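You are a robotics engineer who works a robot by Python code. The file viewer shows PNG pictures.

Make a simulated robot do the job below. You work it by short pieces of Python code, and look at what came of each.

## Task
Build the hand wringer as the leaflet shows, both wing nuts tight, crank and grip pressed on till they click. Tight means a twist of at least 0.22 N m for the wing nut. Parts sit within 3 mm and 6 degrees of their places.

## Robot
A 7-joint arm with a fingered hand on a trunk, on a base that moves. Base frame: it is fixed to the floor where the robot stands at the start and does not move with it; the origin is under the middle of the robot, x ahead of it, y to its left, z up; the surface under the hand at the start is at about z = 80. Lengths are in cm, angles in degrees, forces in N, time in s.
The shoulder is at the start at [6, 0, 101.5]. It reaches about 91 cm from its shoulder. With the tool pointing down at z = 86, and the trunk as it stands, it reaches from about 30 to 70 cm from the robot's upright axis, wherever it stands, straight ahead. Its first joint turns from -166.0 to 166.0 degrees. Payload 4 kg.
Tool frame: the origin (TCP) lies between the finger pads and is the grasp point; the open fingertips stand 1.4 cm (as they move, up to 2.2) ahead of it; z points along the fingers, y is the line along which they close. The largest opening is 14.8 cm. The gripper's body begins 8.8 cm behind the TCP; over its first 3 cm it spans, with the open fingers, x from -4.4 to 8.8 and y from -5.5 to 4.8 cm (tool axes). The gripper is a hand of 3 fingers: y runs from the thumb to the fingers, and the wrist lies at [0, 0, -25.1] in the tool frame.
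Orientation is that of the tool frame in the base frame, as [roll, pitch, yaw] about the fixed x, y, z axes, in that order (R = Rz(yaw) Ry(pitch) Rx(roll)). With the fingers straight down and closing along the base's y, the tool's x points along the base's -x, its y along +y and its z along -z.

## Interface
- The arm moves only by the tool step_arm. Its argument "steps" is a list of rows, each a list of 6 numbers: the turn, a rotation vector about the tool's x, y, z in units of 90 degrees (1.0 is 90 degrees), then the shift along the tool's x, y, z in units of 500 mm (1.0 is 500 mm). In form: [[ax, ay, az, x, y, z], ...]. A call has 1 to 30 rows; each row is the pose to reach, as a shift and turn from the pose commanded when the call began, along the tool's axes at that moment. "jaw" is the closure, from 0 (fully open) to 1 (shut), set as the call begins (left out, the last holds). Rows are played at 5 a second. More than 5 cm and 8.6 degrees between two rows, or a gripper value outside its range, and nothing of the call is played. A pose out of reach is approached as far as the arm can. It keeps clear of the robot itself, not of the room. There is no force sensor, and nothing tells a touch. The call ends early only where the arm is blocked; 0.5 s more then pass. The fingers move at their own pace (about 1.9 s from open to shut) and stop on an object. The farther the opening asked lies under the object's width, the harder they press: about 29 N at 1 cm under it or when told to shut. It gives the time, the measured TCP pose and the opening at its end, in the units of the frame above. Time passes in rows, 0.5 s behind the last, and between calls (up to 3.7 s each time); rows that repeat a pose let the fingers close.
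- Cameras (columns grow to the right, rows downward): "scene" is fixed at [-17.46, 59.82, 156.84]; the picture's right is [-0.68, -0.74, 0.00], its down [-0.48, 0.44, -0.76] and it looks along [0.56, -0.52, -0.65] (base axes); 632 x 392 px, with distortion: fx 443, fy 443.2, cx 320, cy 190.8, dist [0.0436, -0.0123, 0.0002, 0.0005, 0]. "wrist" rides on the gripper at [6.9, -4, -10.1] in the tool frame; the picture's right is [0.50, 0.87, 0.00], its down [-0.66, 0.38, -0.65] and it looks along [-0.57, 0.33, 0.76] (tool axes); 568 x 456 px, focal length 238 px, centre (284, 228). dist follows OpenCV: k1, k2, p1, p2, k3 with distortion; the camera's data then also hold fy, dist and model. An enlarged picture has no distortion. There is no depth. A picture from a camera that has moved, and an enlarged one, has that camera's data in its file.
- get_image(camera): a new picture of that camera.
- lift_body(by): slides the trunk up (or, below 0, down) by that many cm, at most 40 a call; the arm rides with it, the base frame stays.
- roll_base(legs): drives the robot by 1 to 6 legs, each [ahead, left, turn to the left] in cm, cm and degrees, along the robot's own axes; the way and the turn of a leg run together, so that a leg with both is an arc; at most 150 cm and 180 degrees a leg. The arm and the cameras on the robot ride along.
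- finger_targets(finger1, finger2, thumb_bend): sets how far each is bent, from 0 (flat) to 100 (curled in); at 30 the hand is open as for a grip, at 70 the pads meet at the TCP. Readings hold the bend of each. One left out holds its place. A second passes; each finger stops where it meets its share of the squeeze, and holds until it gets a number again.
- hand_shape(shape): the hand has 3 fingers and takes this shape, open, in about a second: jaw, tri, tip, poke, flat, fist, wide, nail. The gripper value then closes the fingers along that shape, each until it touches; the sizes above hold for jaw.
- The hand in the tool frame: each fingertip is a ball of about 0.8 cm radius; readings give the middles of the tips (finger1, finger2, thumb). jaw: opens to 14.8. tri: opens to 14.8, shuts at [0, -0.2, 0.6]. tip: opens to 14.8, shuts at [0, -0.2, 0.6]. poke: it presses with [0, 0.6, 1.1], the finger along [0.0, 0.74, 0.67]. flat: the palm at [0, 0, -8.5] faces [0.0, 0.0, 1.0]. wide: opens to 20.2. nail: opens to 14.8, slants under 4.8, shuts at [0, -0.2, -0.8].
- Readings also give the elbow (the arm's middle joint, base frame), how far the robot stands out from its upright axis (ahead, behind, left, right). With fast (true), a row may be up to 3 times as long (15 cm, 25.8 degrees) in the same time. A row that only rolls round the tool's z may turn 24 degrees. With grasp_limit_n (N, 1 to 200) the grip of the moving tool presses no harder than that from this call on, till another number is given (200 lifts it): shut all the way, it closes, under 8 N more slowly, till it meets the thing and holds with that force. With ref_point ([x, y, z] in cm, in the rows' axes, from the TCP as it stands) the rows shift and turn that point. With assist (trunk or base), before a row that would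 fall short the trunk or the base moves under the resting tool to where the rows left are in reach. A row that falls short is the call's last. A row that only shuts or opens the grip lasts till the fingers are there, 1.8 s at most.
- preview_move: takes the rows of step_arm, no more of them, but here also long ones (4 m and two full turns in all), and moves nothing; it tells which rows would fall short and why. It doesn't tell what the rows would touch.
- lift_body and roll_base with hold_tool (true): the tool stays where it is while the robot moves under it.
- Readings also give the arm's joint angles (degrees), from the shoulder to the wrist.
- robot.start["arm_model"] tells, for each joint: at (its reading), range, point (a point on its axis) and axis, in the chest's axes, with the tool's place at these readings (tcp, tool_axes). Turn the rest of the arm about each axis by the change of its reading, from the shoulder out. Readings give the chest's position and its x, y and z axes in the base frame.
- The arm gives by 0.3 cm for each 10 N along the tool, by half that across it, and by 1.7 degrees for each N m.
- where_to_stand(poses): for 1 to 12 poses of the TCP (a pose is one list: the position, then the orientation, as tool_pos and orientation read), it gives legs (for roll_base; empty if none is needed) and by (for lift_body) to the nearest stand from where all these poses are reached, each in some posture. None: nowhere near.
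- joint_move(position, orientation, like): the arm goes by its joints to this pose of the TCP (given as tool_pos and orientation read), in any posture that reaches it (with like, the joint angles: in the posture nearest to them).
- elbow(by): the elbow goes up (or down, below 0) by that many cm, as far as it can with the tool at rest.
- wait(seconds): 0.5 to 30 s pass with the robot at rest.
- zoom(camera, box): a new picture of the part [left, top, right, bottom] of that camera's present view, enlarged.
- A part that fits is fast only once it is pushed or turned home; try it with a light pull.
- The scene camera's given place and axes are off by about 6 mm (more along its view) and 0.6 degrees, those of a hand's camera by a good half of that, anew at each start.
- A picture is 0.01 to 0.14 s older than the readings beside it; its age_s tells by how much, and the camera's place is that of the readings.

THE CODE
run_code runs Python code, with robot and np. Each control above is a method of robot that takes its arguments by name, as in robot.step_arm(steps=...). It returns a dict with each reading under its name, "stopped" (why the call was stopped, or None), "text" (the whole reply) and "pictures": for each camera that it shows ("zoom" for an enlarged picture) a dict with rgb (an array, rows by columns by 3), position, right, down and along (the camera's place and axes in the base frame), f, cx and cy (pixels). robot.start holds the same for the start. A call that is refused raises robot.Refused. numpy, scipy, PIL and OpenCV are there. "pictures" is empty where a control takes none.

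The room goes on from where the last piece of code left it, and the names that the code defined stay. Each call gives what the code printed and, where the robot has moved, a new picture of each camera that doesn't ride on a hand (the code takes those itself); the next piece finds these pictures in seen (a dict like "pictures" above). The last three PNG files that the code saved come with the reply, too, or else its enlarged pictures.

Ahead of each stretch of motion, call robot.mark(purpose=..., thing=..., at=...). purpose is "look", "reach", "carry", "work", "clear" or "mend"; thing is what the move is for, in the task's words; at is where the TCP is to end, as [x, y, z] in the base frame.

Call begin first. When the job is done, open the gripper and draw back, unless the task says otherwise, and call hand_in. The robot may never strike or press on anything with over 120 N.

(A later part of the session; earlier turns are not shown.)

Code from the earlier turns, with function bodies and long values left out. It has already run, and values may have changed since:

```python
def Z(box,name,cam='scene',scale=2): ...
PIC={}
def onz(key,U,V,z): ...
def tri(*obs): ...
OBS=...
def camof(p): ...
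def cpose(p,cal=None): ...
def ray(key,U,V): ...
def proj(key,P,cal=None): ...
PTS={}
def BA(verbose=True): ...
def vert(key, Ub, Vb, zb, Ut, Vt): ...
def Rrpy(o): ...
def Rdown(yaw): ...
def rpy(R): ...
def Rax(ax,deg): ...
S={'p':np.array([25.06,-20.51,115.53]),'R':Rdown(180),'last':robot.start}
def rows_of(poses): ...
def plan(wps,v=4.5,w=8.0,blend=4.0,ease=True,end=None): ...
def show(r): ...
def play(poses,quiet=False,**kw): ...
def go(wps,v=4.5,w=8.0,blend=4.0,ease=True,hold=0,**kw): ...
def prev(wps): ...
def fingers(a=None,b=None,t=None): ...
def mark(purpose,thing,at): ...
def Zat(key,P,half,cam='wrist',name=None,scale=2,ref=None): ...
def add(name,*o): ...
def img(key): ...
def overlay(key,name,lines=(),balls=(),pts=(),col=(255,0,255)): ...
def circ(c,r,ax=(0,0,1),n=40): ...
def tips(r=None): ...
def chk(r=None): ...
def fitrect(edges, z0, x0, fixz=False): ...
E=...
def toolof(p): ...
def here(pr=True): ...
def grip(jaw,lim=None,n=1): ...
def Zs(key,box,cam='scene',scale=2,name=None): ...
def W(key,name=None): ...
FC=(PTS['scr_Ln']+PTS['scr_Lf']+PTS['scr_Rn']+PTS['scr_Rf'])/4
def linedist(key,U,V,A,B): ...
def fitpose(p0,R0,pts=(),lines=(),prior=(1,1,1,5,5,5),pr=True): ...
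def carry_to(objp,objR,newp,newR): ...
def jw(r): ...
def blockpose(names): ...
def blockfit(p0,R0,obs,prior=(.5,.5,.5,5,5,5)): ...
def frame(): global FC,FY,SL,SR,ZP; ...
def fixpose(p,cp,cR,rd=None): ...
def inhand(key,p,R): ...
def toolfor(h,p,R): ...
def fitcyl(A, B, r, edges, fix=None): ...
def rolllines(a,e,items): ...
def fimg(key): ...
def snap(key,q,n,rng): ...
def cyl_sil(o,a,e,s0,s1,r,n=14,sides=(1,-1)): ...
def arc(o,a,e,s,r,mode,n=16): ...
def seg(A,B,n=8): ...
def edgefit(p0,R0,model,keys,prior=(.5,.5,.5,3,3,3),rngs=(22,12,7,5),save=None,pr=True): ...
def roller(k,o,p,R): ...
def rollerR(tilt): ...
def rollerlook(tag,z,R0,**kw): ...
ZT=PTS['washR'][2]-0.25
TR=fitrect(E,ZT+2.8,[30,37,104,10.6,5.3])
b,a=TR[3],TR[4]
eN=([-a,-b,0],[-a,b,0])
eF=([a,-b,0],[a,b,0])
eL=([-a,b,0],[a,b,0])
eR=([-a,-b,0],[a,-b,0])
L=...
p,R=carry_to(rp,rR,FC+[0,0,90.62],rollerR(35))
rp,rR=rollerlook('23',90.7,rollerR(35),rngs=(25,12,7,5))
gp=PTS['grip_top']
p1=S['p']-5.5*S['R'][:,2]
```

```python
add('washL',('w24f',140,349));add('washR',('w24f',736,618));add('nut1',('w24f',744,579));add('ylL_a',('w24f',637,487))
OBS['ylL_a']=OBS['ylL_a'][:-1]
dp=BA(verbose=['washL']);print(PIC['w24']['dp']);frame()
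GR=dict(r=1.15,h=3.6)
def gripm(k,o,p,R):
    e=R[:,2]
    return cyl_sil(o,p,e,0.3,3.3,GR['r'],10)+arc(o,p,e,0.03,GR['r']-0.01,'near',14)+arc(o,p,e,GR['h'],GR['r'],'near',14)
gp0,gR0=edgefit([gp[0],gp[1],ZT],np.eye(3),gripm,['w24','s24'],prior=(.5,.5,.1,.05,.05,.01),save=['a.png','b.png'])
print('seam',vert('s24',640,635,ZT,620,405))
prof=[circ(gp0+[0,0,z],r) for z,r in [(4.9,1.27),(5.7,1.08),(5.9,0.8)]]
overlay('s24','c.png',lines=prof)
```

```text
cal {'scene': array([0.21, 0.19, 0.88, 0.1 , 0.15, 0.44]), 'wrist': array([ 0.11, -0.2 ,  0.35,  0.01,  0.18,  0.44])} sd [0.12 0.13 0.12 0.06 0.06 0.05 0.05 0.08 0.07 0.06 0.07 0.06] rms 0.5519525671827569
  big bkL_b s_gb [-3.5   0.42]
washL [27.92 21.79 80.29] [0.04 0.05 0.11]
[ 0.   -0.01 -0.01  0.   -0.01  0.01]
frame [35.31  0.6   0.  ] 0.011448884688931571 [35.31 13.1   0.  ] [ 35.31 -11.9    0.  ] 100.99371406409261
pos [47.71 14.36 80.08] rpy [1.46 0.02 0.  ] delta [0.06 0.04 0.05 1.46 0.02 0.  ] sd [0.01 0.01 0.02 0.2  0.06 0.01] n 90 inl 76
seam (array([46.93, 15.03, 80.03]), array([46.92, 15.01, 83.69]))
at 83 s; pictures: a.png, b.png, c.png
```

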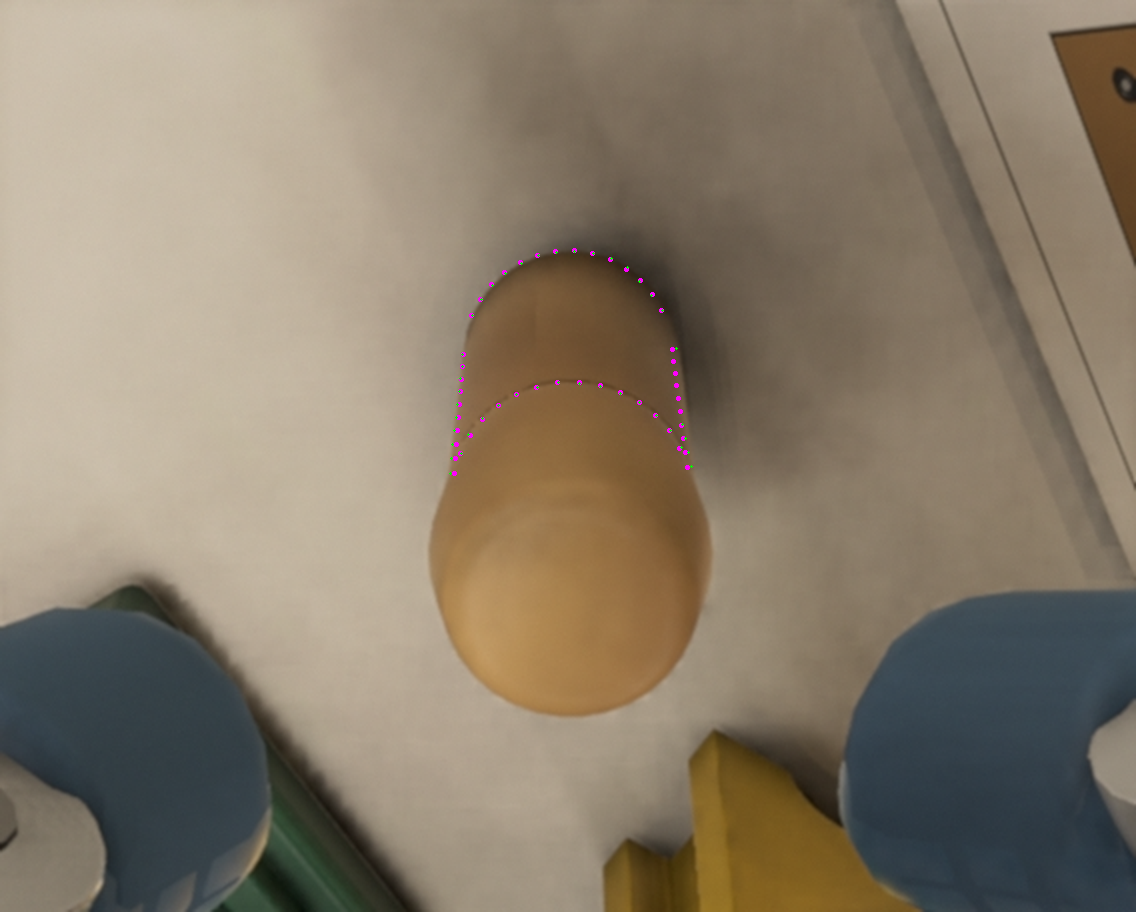

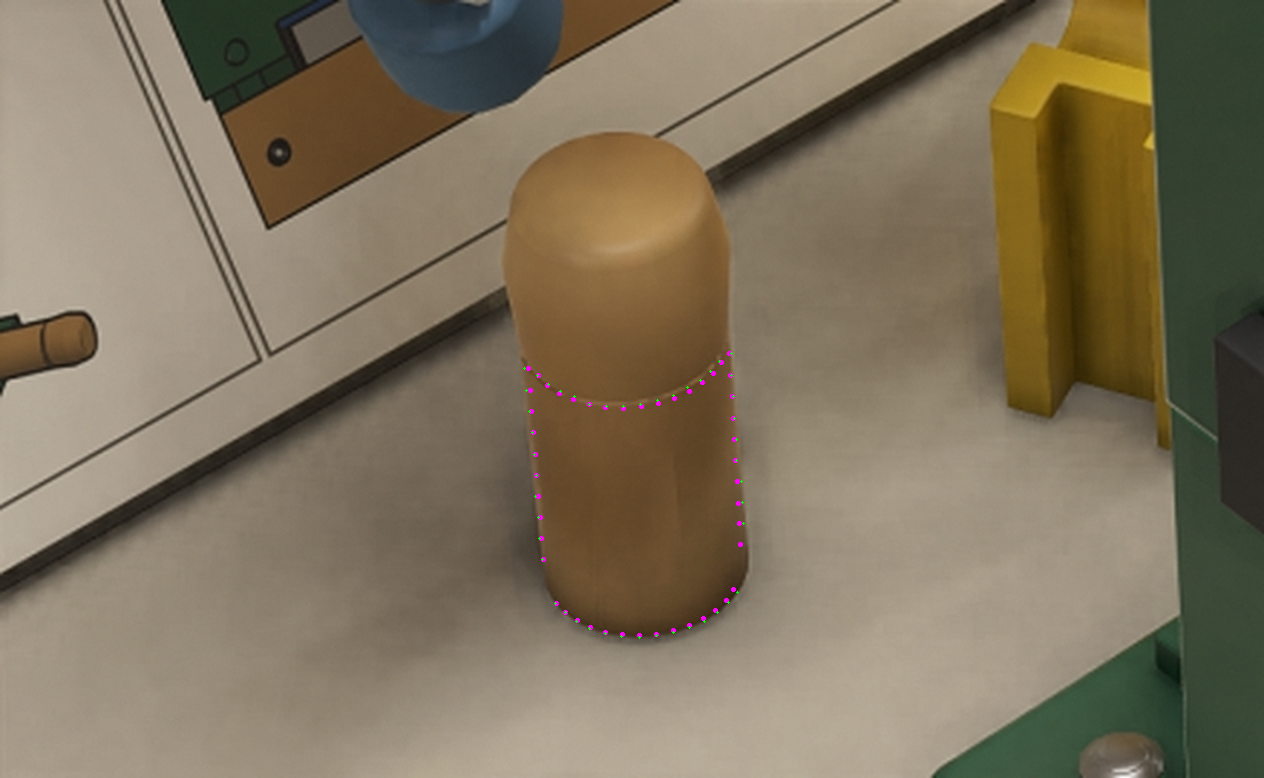

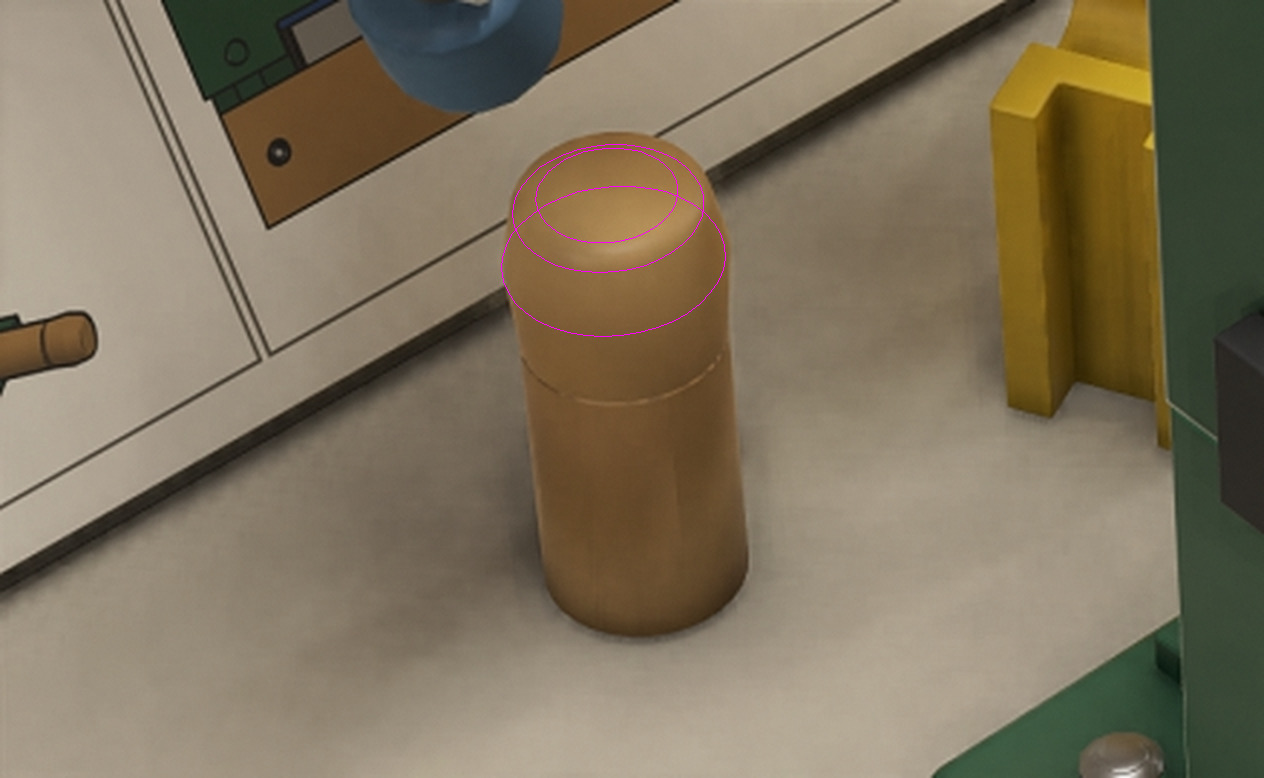

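```python
GR['r']=1.2;GR['h']=3.66
G=np.array([47.68,14.34,83.65]);R=Rdown(30)
go([(G+[0,0,4],R,2.5),(G,R,1.5)],blend=1,grasp_limit_n=30)
grip(1,30)
here()
Zat('w25',[47.68,14.32,82],70);Zat('s25',[47.68,14.32,83],30,'scene')
gp0,gR0=edgefit([47.68,14.32,ZT],np.eye(3),gripm,['w25','s25'],prior=(.5,.5,.3,5,5,.01),save=['a.png','b.png'])
```

```text
t 84.8 pos [47.58 14.34 83.63] ori [-179.9, 0.0, 30.0] | err [-0.1   0.   -0.02] [0.09 0.05 0.  ] | open 4.4 bend [58.0, 58.0, 58.0] | q [7.0, 32.0, 33.0, 108.2, -23.2, 46.6, 98.3] trunk [-45.0, 14.0] stopped None
t 86.6 pos [47.57 14.34 83.66] ori [-179.9, 0.0, 30.0] | err [-0.11  0.    0.01] [0.09 0.05 0.  ] | open 1.96 bend [67.0, 65.0, 65.0] | q [7.1, 31.9, 33.0, 108.2, -23.1, 46.6, 98.3] trunk [-45.0, 14.0] stopped None
tips [[1.41, 0.73, 0.5], [-1.49, 1.02, 0.5], [0.02, -1.39, 0.44]]
tool by camera [47.51 14.37 83.45] err [-0.17  0.03 -0.2 ] [ 0.06  0.1  -0.19]
pos [47.6  14.24 80.23] rpy [-0.73  0.71 -0.  ] delta [-0.08 -0.08  0.2  -0.73  0.71  0.  ] sd [0.01 0.01 0.01 0.35 0.29 0.01] n 56 inl 48
at 87 s; pictures: scene, a.png, b.png
```

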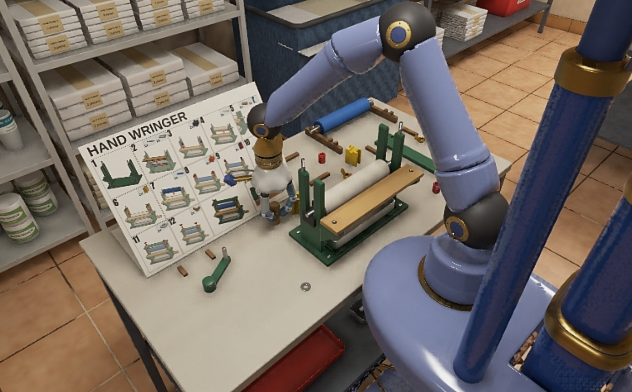

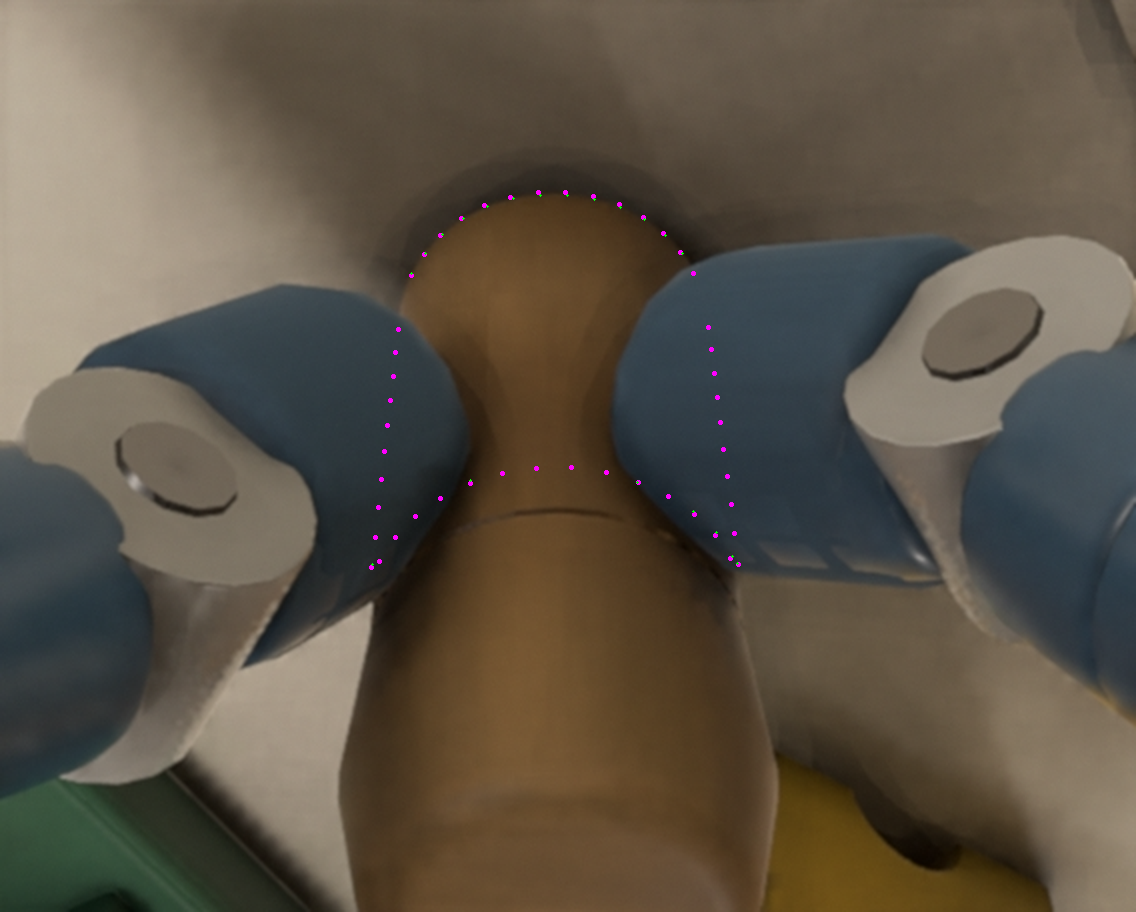

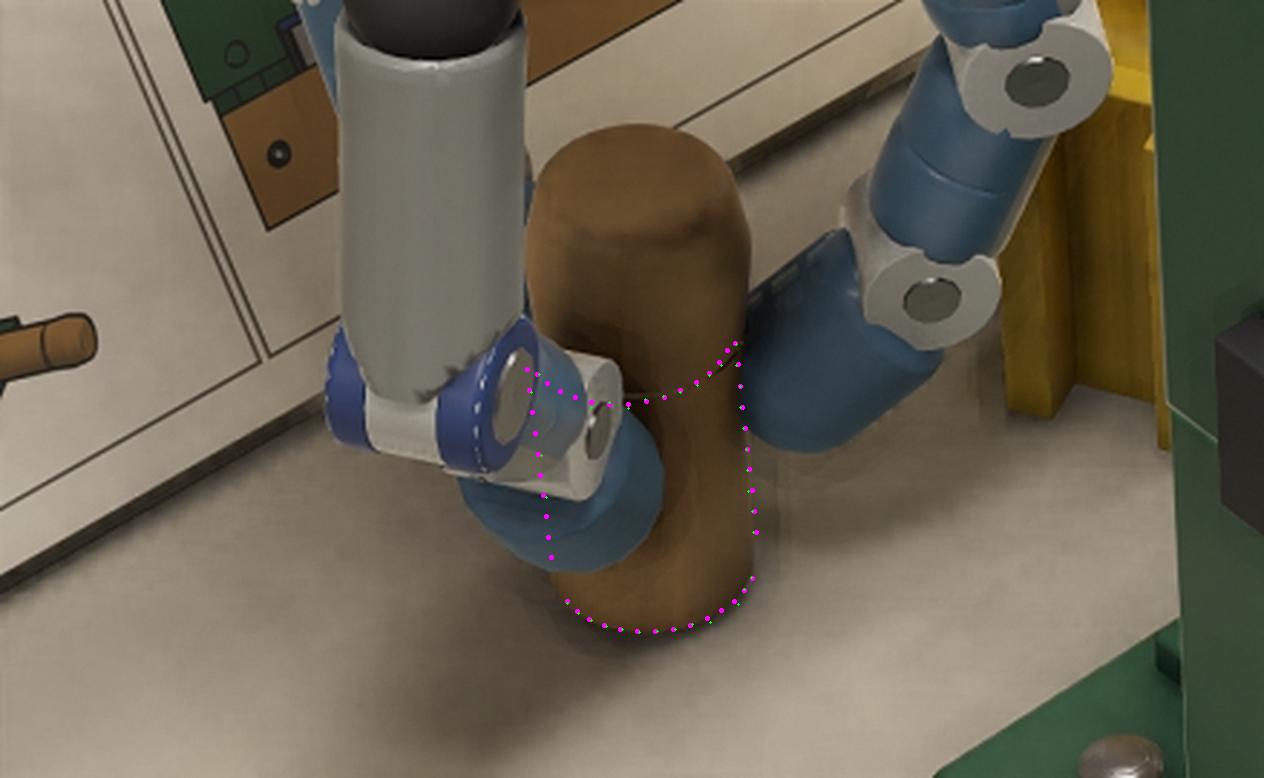

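```python
def gripm(k,o,p,R):
    e=R[:,2]
    m=arc(o,p,e,0.03,GR['r']-0.01,'near',14)+arc(o,p,e,GR['h'],GR['r'],'near',18)[5:13]+cyl_sil(o,p,e,4.85,5.05,1.29,3)+arc(o,p,e,5.85,1.04,'far',12)
    if camof(PIC[k])=='scene': m+=cyl_sil(o,p,e,0.3,2.0,GR['r'],6)
    return m
g1,_=edgefit([47.68,14.32,ZT],np.eye(3),gripm,['w24','s24'],prior=(.5,.5,.3,5,5,.01),rngs=(12,7,5))
Zat('w25',[47.68,14.32,84],85)
gp0,gR0=edgefit([47.6,14.24,ZT+0.2],np.eye(3),gripm,['w25','s25'],prior=(.5,.5,.3,5,5,.01),rngs=(50,30,15,8,5),save=['a.png','b.png'])
```

```text
pos [47.67 14.35 80.15] rpy [1.1  0.37 0.  ] delta [-0.01  0.03  0.12  1.1   0.37  0.  ] sd [0.01 0.01 0.01 0.18 0.18 0.01] n 90 inl 76
pos [47.6  14.31 80.3 ] rpy [ 2.65 -0.87 -0.02] delta [ 0.    0.07  0.07  2.65 -0.87 -0.  ] sd [0.02 0.02 0.01 0.29 0.26 0.01] n 85 inl 77
at 87 s; pictures: a.png, b.png
```

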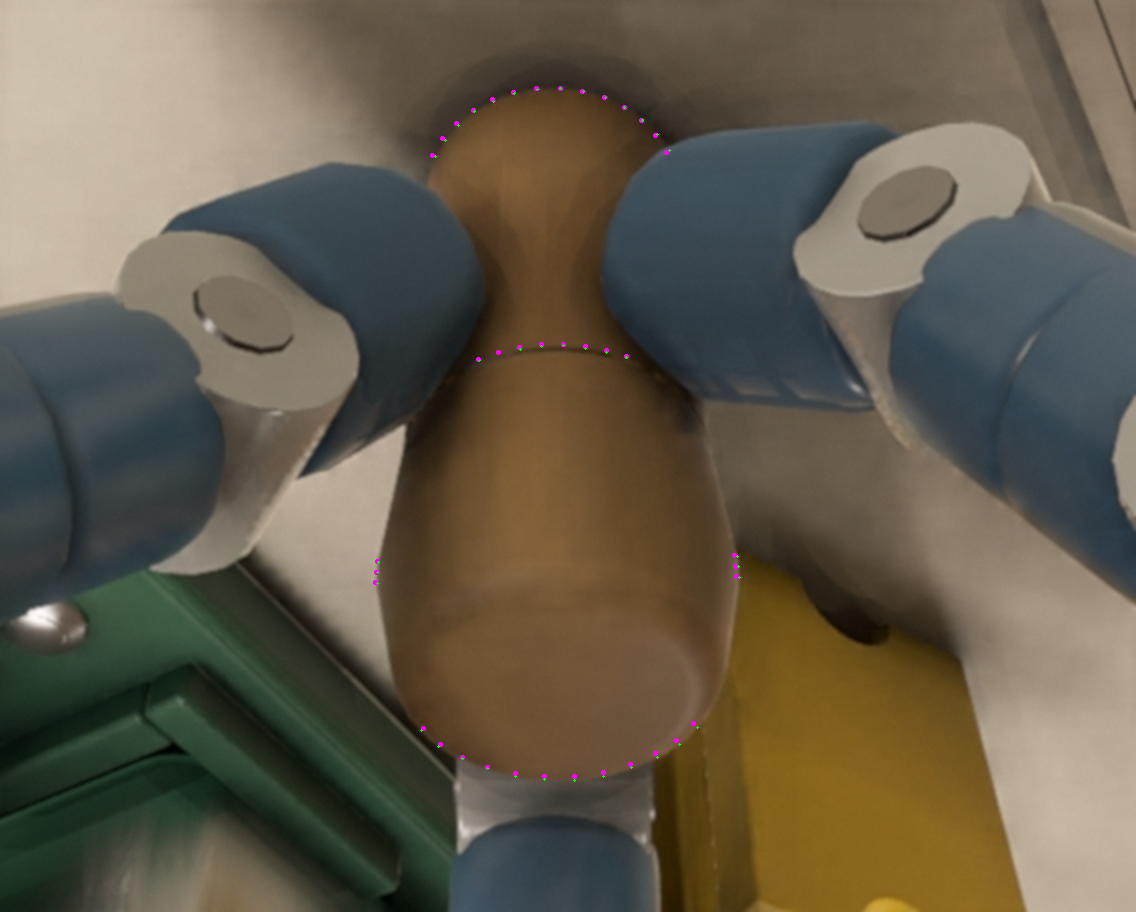

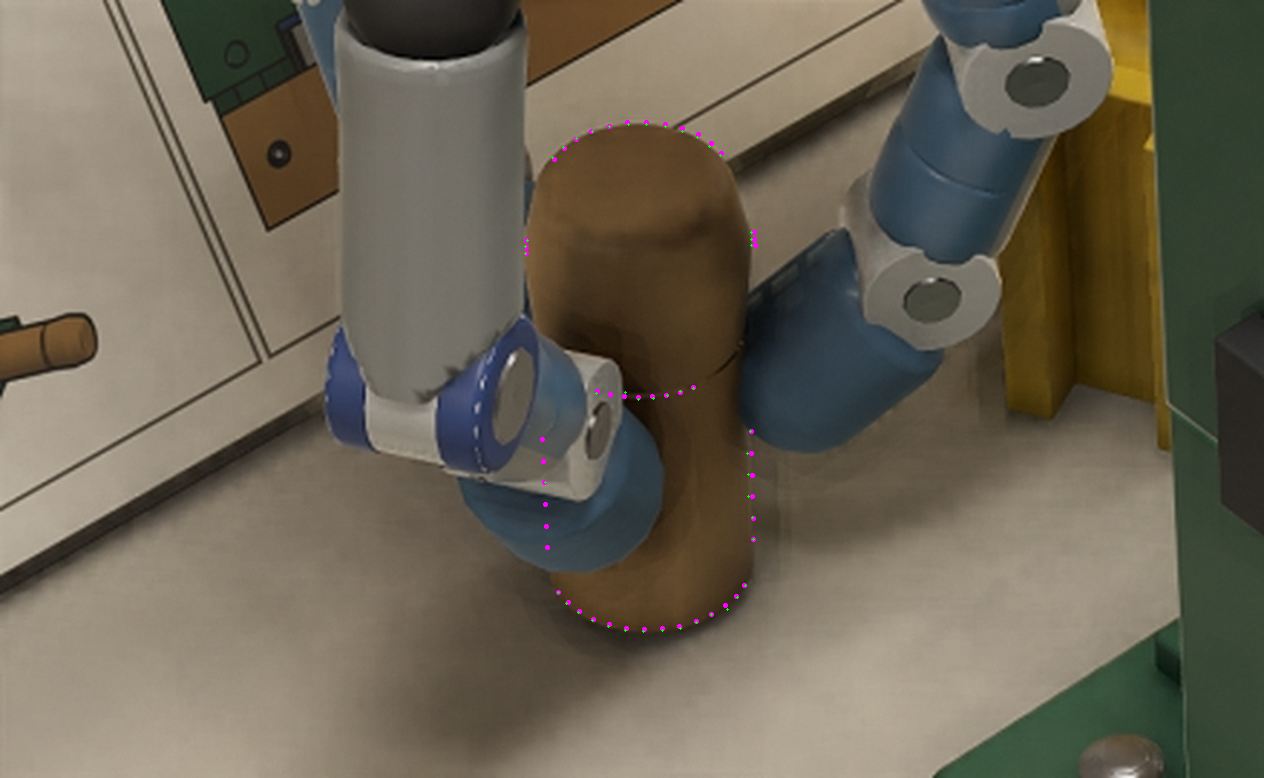

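```python
gR=Rrpy([1.7,-1.1,0]);H=inhand('w25',gp0+[0,0,-0.08],gR)
cp=PTS['crpin'];print(cp,PTS['hub_top'])
p,R=toolfor(H,cp+[0,0,0.6],np.eye(3))
mark('carry','grip',p-[0,0,4])
go([(S['p']+[0,0,6.5],S['R'],2.5),(p+[0,0,2],R),(p,R,1.2)],blend=2)
here()
Zat('w26',cp+[0,0,1.5],110);Zat('s26',cp+[0,0,1.5],35,'scene');W('w26f','c.png')
gp1,gR1=edgefit(cp+[0,0,0.6],np.eye(3),gripm,['w26','s26'],prior=(.5,.5,.3,5,5,.01),rngs=(30,15,8,5),save=['a.png','b.png']);print(gp1-cp)
```

```text
[45.31 29.96 84.46] [41.53 36.57 82.44]
t 88.8 pos [45.51 30.09 88.39] ori [179.2, 1.9, 29.8] | err [ 0.15 -0.01 -0.04] [-0.    0.08 -0.09] | open 1.96 bend [67.0, 65.0, 65.0] | q [-13.8, 36.8, 34.4, 89.9, -22.8, 62.5, 114.4] trunk [-45.0, 14.0] stopped None
tool by camera [45.49 29.99 88.45] err [ 0.13 -0.1   0.02] [-0.03  0.03 -0.04]
pos [45.39 29.89 85.22] rpy [0.66 0.46 0.  ] delta [ 0.08 -0.06  0.16  0.66  0.46 -0.  ] sd [0.01 0.01 0.01 0.16 0.17 0.01] n 83 inl 79
[ 0.08 -0.06  0.76]
at 89 s; pictures: scene, c.png, a.png, b.png
```

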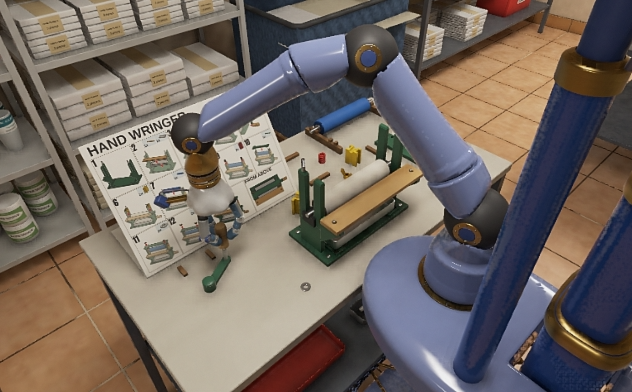

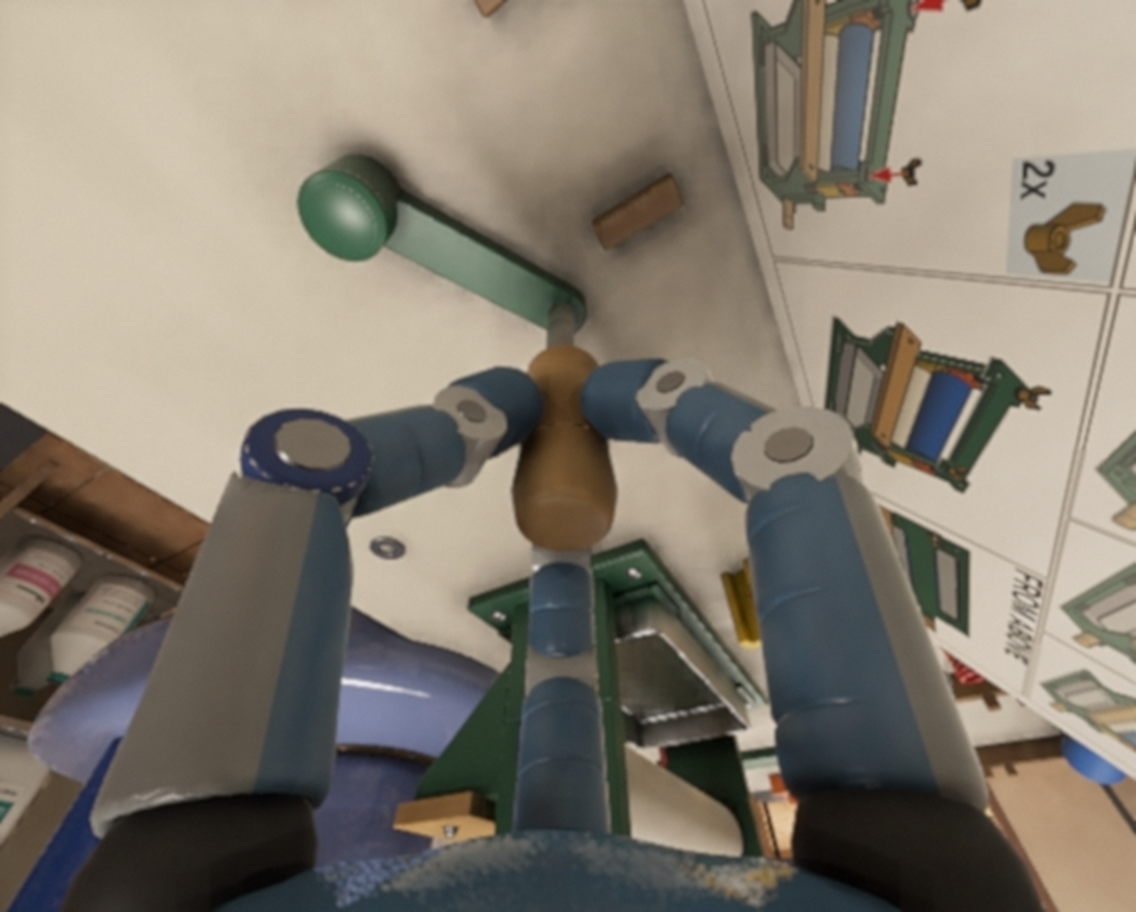

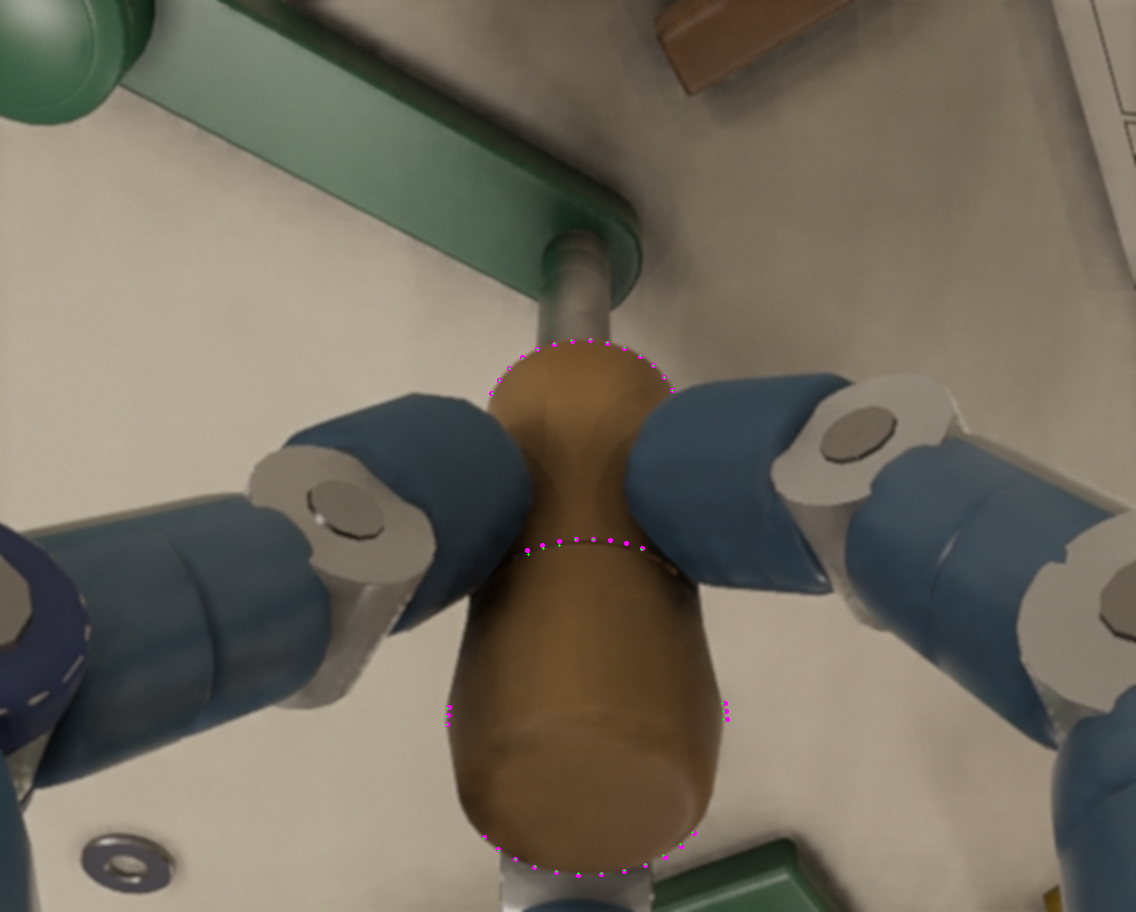

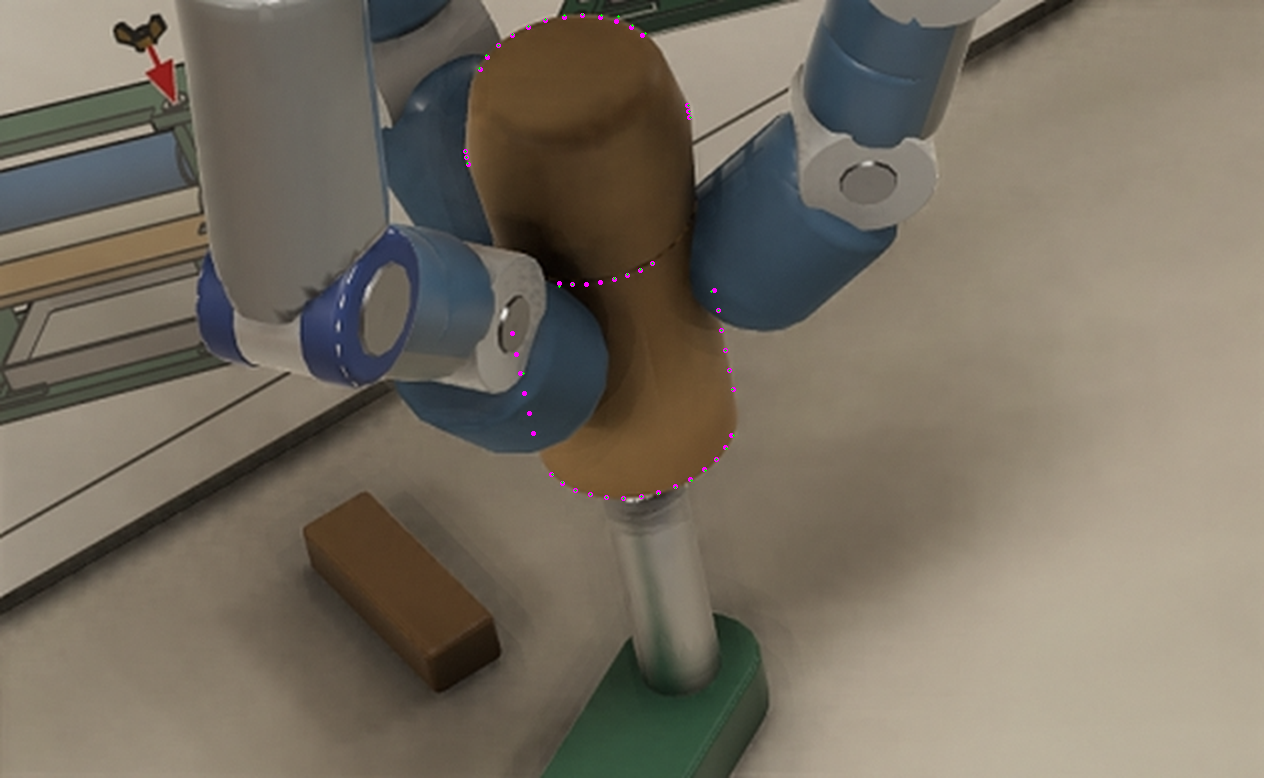

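```python
def pinm(k,o,p,R): return cyl_sil(o,p,R[:,2],-3.2,-0.6 if camof(PIC[k])=='scene' else -1.9,0.48,8)+arc(o,p,R[:,2],-3.5,0.48,'near',8)
pp,_=edgefit(cp,np.eye(3),pinm,['w26','s26'],prior=(.3,.3,.2,.001,.001,.001),rngs=(12,7,5))
print('arm top',vert('s26',768,710,ZT,762,665))
d=(0.5*(pp+cp)-gp1);d[2]=0;print(d)
p0=S['p']+d
mark('work','grip',p0-[0,0,4.2])
go([(p0+[0,0,-0.3],S['R'],0.4),(p0+[0,0,-1.4],S['R'],0.4),(p0+[0,0,-3.2],S['R'],0.7)],blend=0.1)
here()
Zat('w27',cp+[0,0,-1.5],110);Zat('s27',cp+[0,0,-1],35,'scene')
gp2,gR2=edgefit(cp+[0,0,-2.45],np.eye(3),gripm,['w27','s27'],prior=(.5,.5,.3,5,5,.01),rngs=(30,15,8,5),save=['a.png','b.png']);print(gp2-cp)
```

```text
pos [45.32 29.99 84.49] rpy [ 0. -0.  0.] delta [ 0.02  0.03  0.03  0.   -0.    0.  ] sd [0.01 0.01 0.02 0.   0.   0.  ] n 47 inl 40
arm top (array([44.8 , 29.22, 80.03]), array([44.78, 29.19, 80.86]))
[-0.07  0.08  0.  ]
t 90.9 pos [45.46 30.22 85.24] ori [179.2, 1.9, 29.9] | err [0.18 0.04 0.01] [-0.    0.08  0.01] | open 1.98 bend [67.0, 65.0, 65.0] | q [-14.2, 39.8, 33.9, 91.7, -25.2, 58.4, 116.2] trunk [-45.0, 14.0] stopped None
tool by camera [45.41 30.1  85.12] err [ 0.13 -0.08 -0.11] [-0.02  0.05  0.03]
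pos [45.26 29.97 81.93] rpy [ 1.65 -0.15 -0.  ] delta [-0.04  0.01 -0.08  1.65 -0.15 -0.  ] sd [0.02 0.01 0.01 0.16 0.21 0.01] n 88 inl 78
[-0.04  0.01 -2.53]
at 91 s; pictures: scene, a.png, b.png
```

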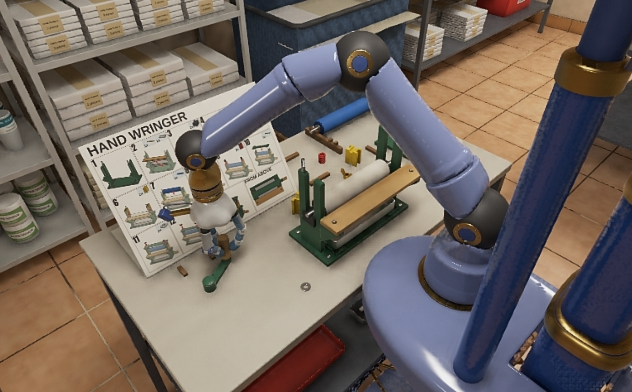

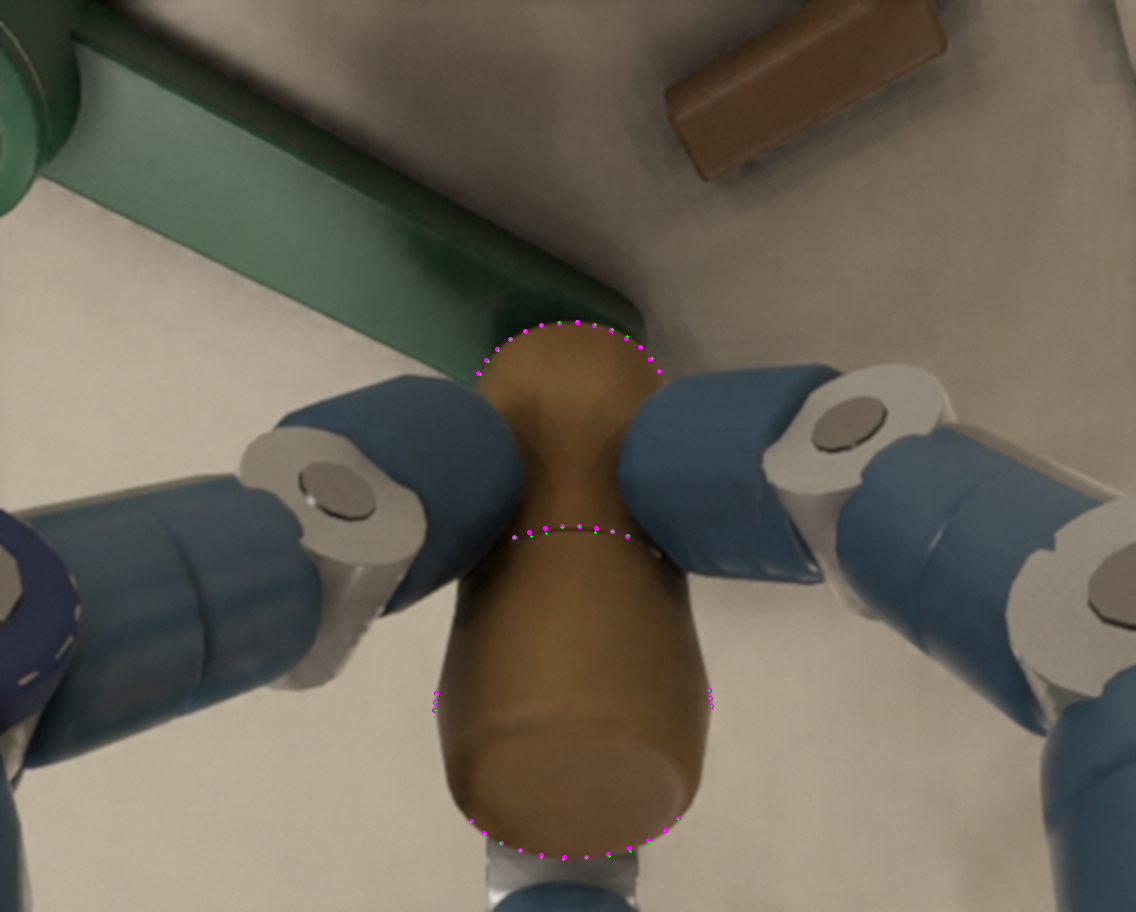

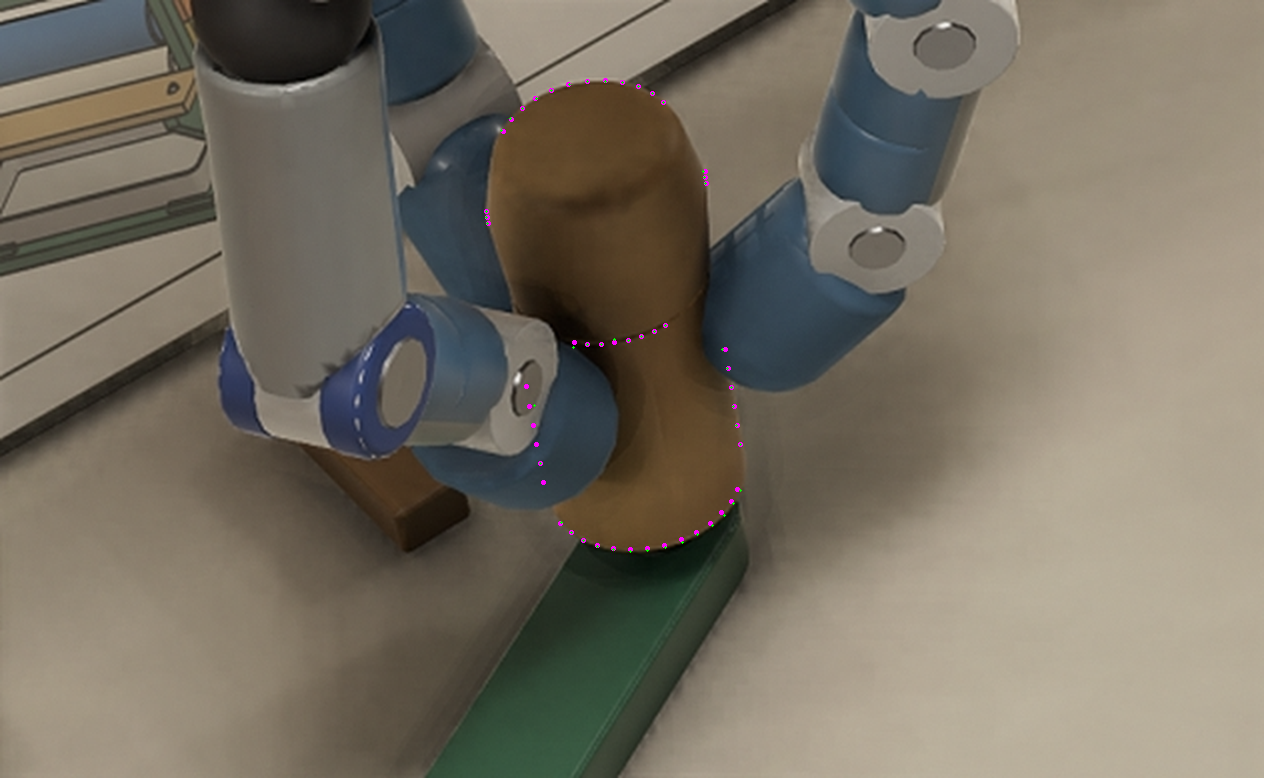

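```python
go([(S['p']+[0,0,-1.6],S['R'],0.4)],ease=False)
here();print(S['last']['fingertips'])
Zat('w28',cp+[0,0,-2],110);Zat('s28',cp+[0,0,-1],35,'scene')
gp2,gR2=edgefit([cp[0],cp[1],81.1],np.eye(3),gripm,['w28','s28'],prior=(.5,.5,.3,5,5,.01),rngs=(30,15,8,5),save=['a.png','b.png']);print(gp2,S['p'])
```

```text
t 92.2 pos [45.3  30.11 84.17] ori [179.2, 1.6, 29.8] | err [ 0.02 -0.07  0.54] [ 0.14 -0.18 -0.09] | open 2.06 bend [67.0, 65.0, 65.0] | q [-14.7, 40.6, 33.1, 92.1, -25.6, 57.0, 116.6] trunk [-45.0, 14.0] stopped None
tool by camera [45.25 30.25 84.18] err [-0.03  0.08  0.55] [ 0.11 -0.14 -0.14]
[[1.2, 0.75, 0.49], [-1.64, 0.9, 0.6], [0.01, -1.24, 0.43]]
pos [45.21 30.   81.07] rpy [1.55 1.29 0.02] delta [-0.09  0.05 -0.03  1.55  1.29  0.  ] sd [0.01 0.01 0.01 0.19 0.21 0.01] n 79 inl 69
[45.21 30.   81.07] [45.28 30.18 83.63]
at 92 s; pictures: scene, a.png, b.png
```

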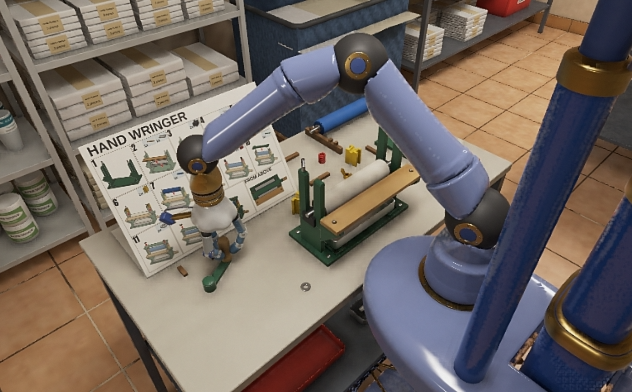

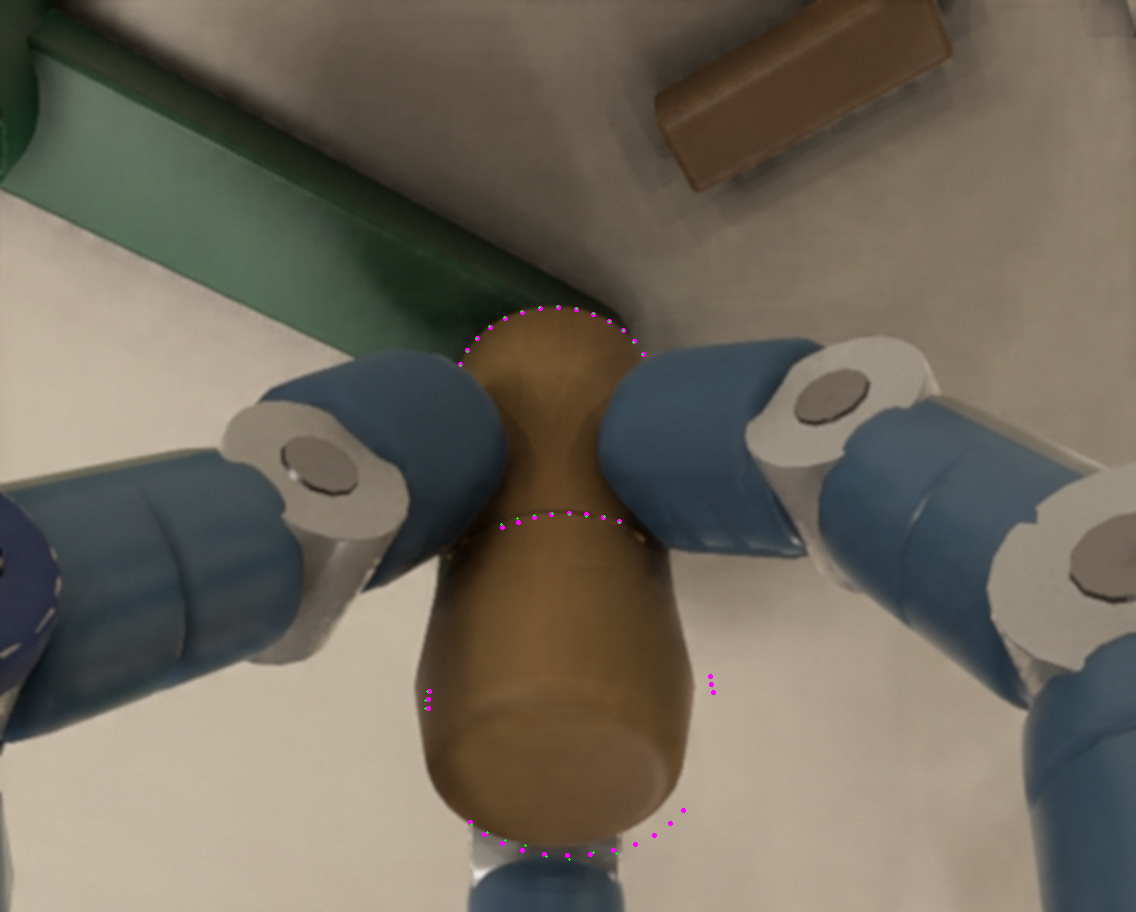

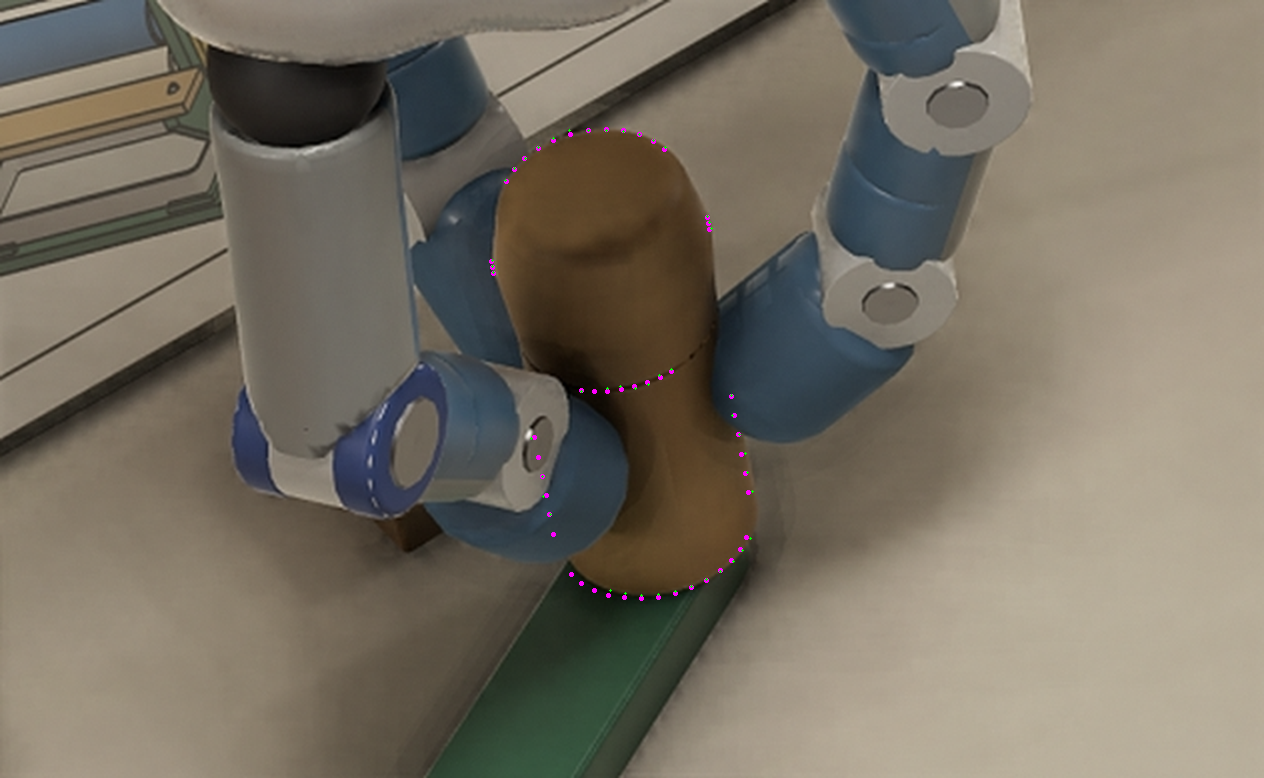

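```python
go([(S['p']+[0,0,-0.6],S['R'],0.3)],ease=False)
here();print(S['last']['fingertips'])
Zat('w29',cp+[0,0,-2],110);Zat('s29',cp+[0,0,-1],35,'scene')
gp2,gR2=edgefit([45.21,30.0,81.07],np.eye(3),gripm,['w29','s29'],prior=(.5,.5,.3,5,5,.01),rngs=(30,20,12,8,5),save=['a.png','b.png']);print(gp2,S['p'])
```

```text
t 93.0 pos [45.45 30.33 83.8 ] ori [179.1, 1.5, 29.6] | err [0.17 0.15 0.77] [ 0.11 -0.31 -0.28] | open 2.18 bend [69.0, 64.0, 65.0] | q [-15.0, 41.1, 32.8, 92.0, -25.8, 56.6, 116.8] trunk [-45.0, 14.0] stopped None
tool by camera [45.44 30.28 83.92] err [0.16 0.11 0.89] [ 0.1  -0.13 -0.12]
[[1.15, 0.59, 0.3], [-1.82, 0.83, 0.53], [0.04, -1.31, 0.32]]
pos [45.25 29.92 81.03] rpy [1.25 1.   0.01] delta [ 0.04 -0.08 -0.04  1.25  1.    0.  ] sd [0.02 0.02 0.01 0.24 0.28 0.01] n 70 inl 59
[45.25 29.92 81.03] [45.28 30.18 83.03]
at 93 s; pictures: scene, a.png, b.png
```

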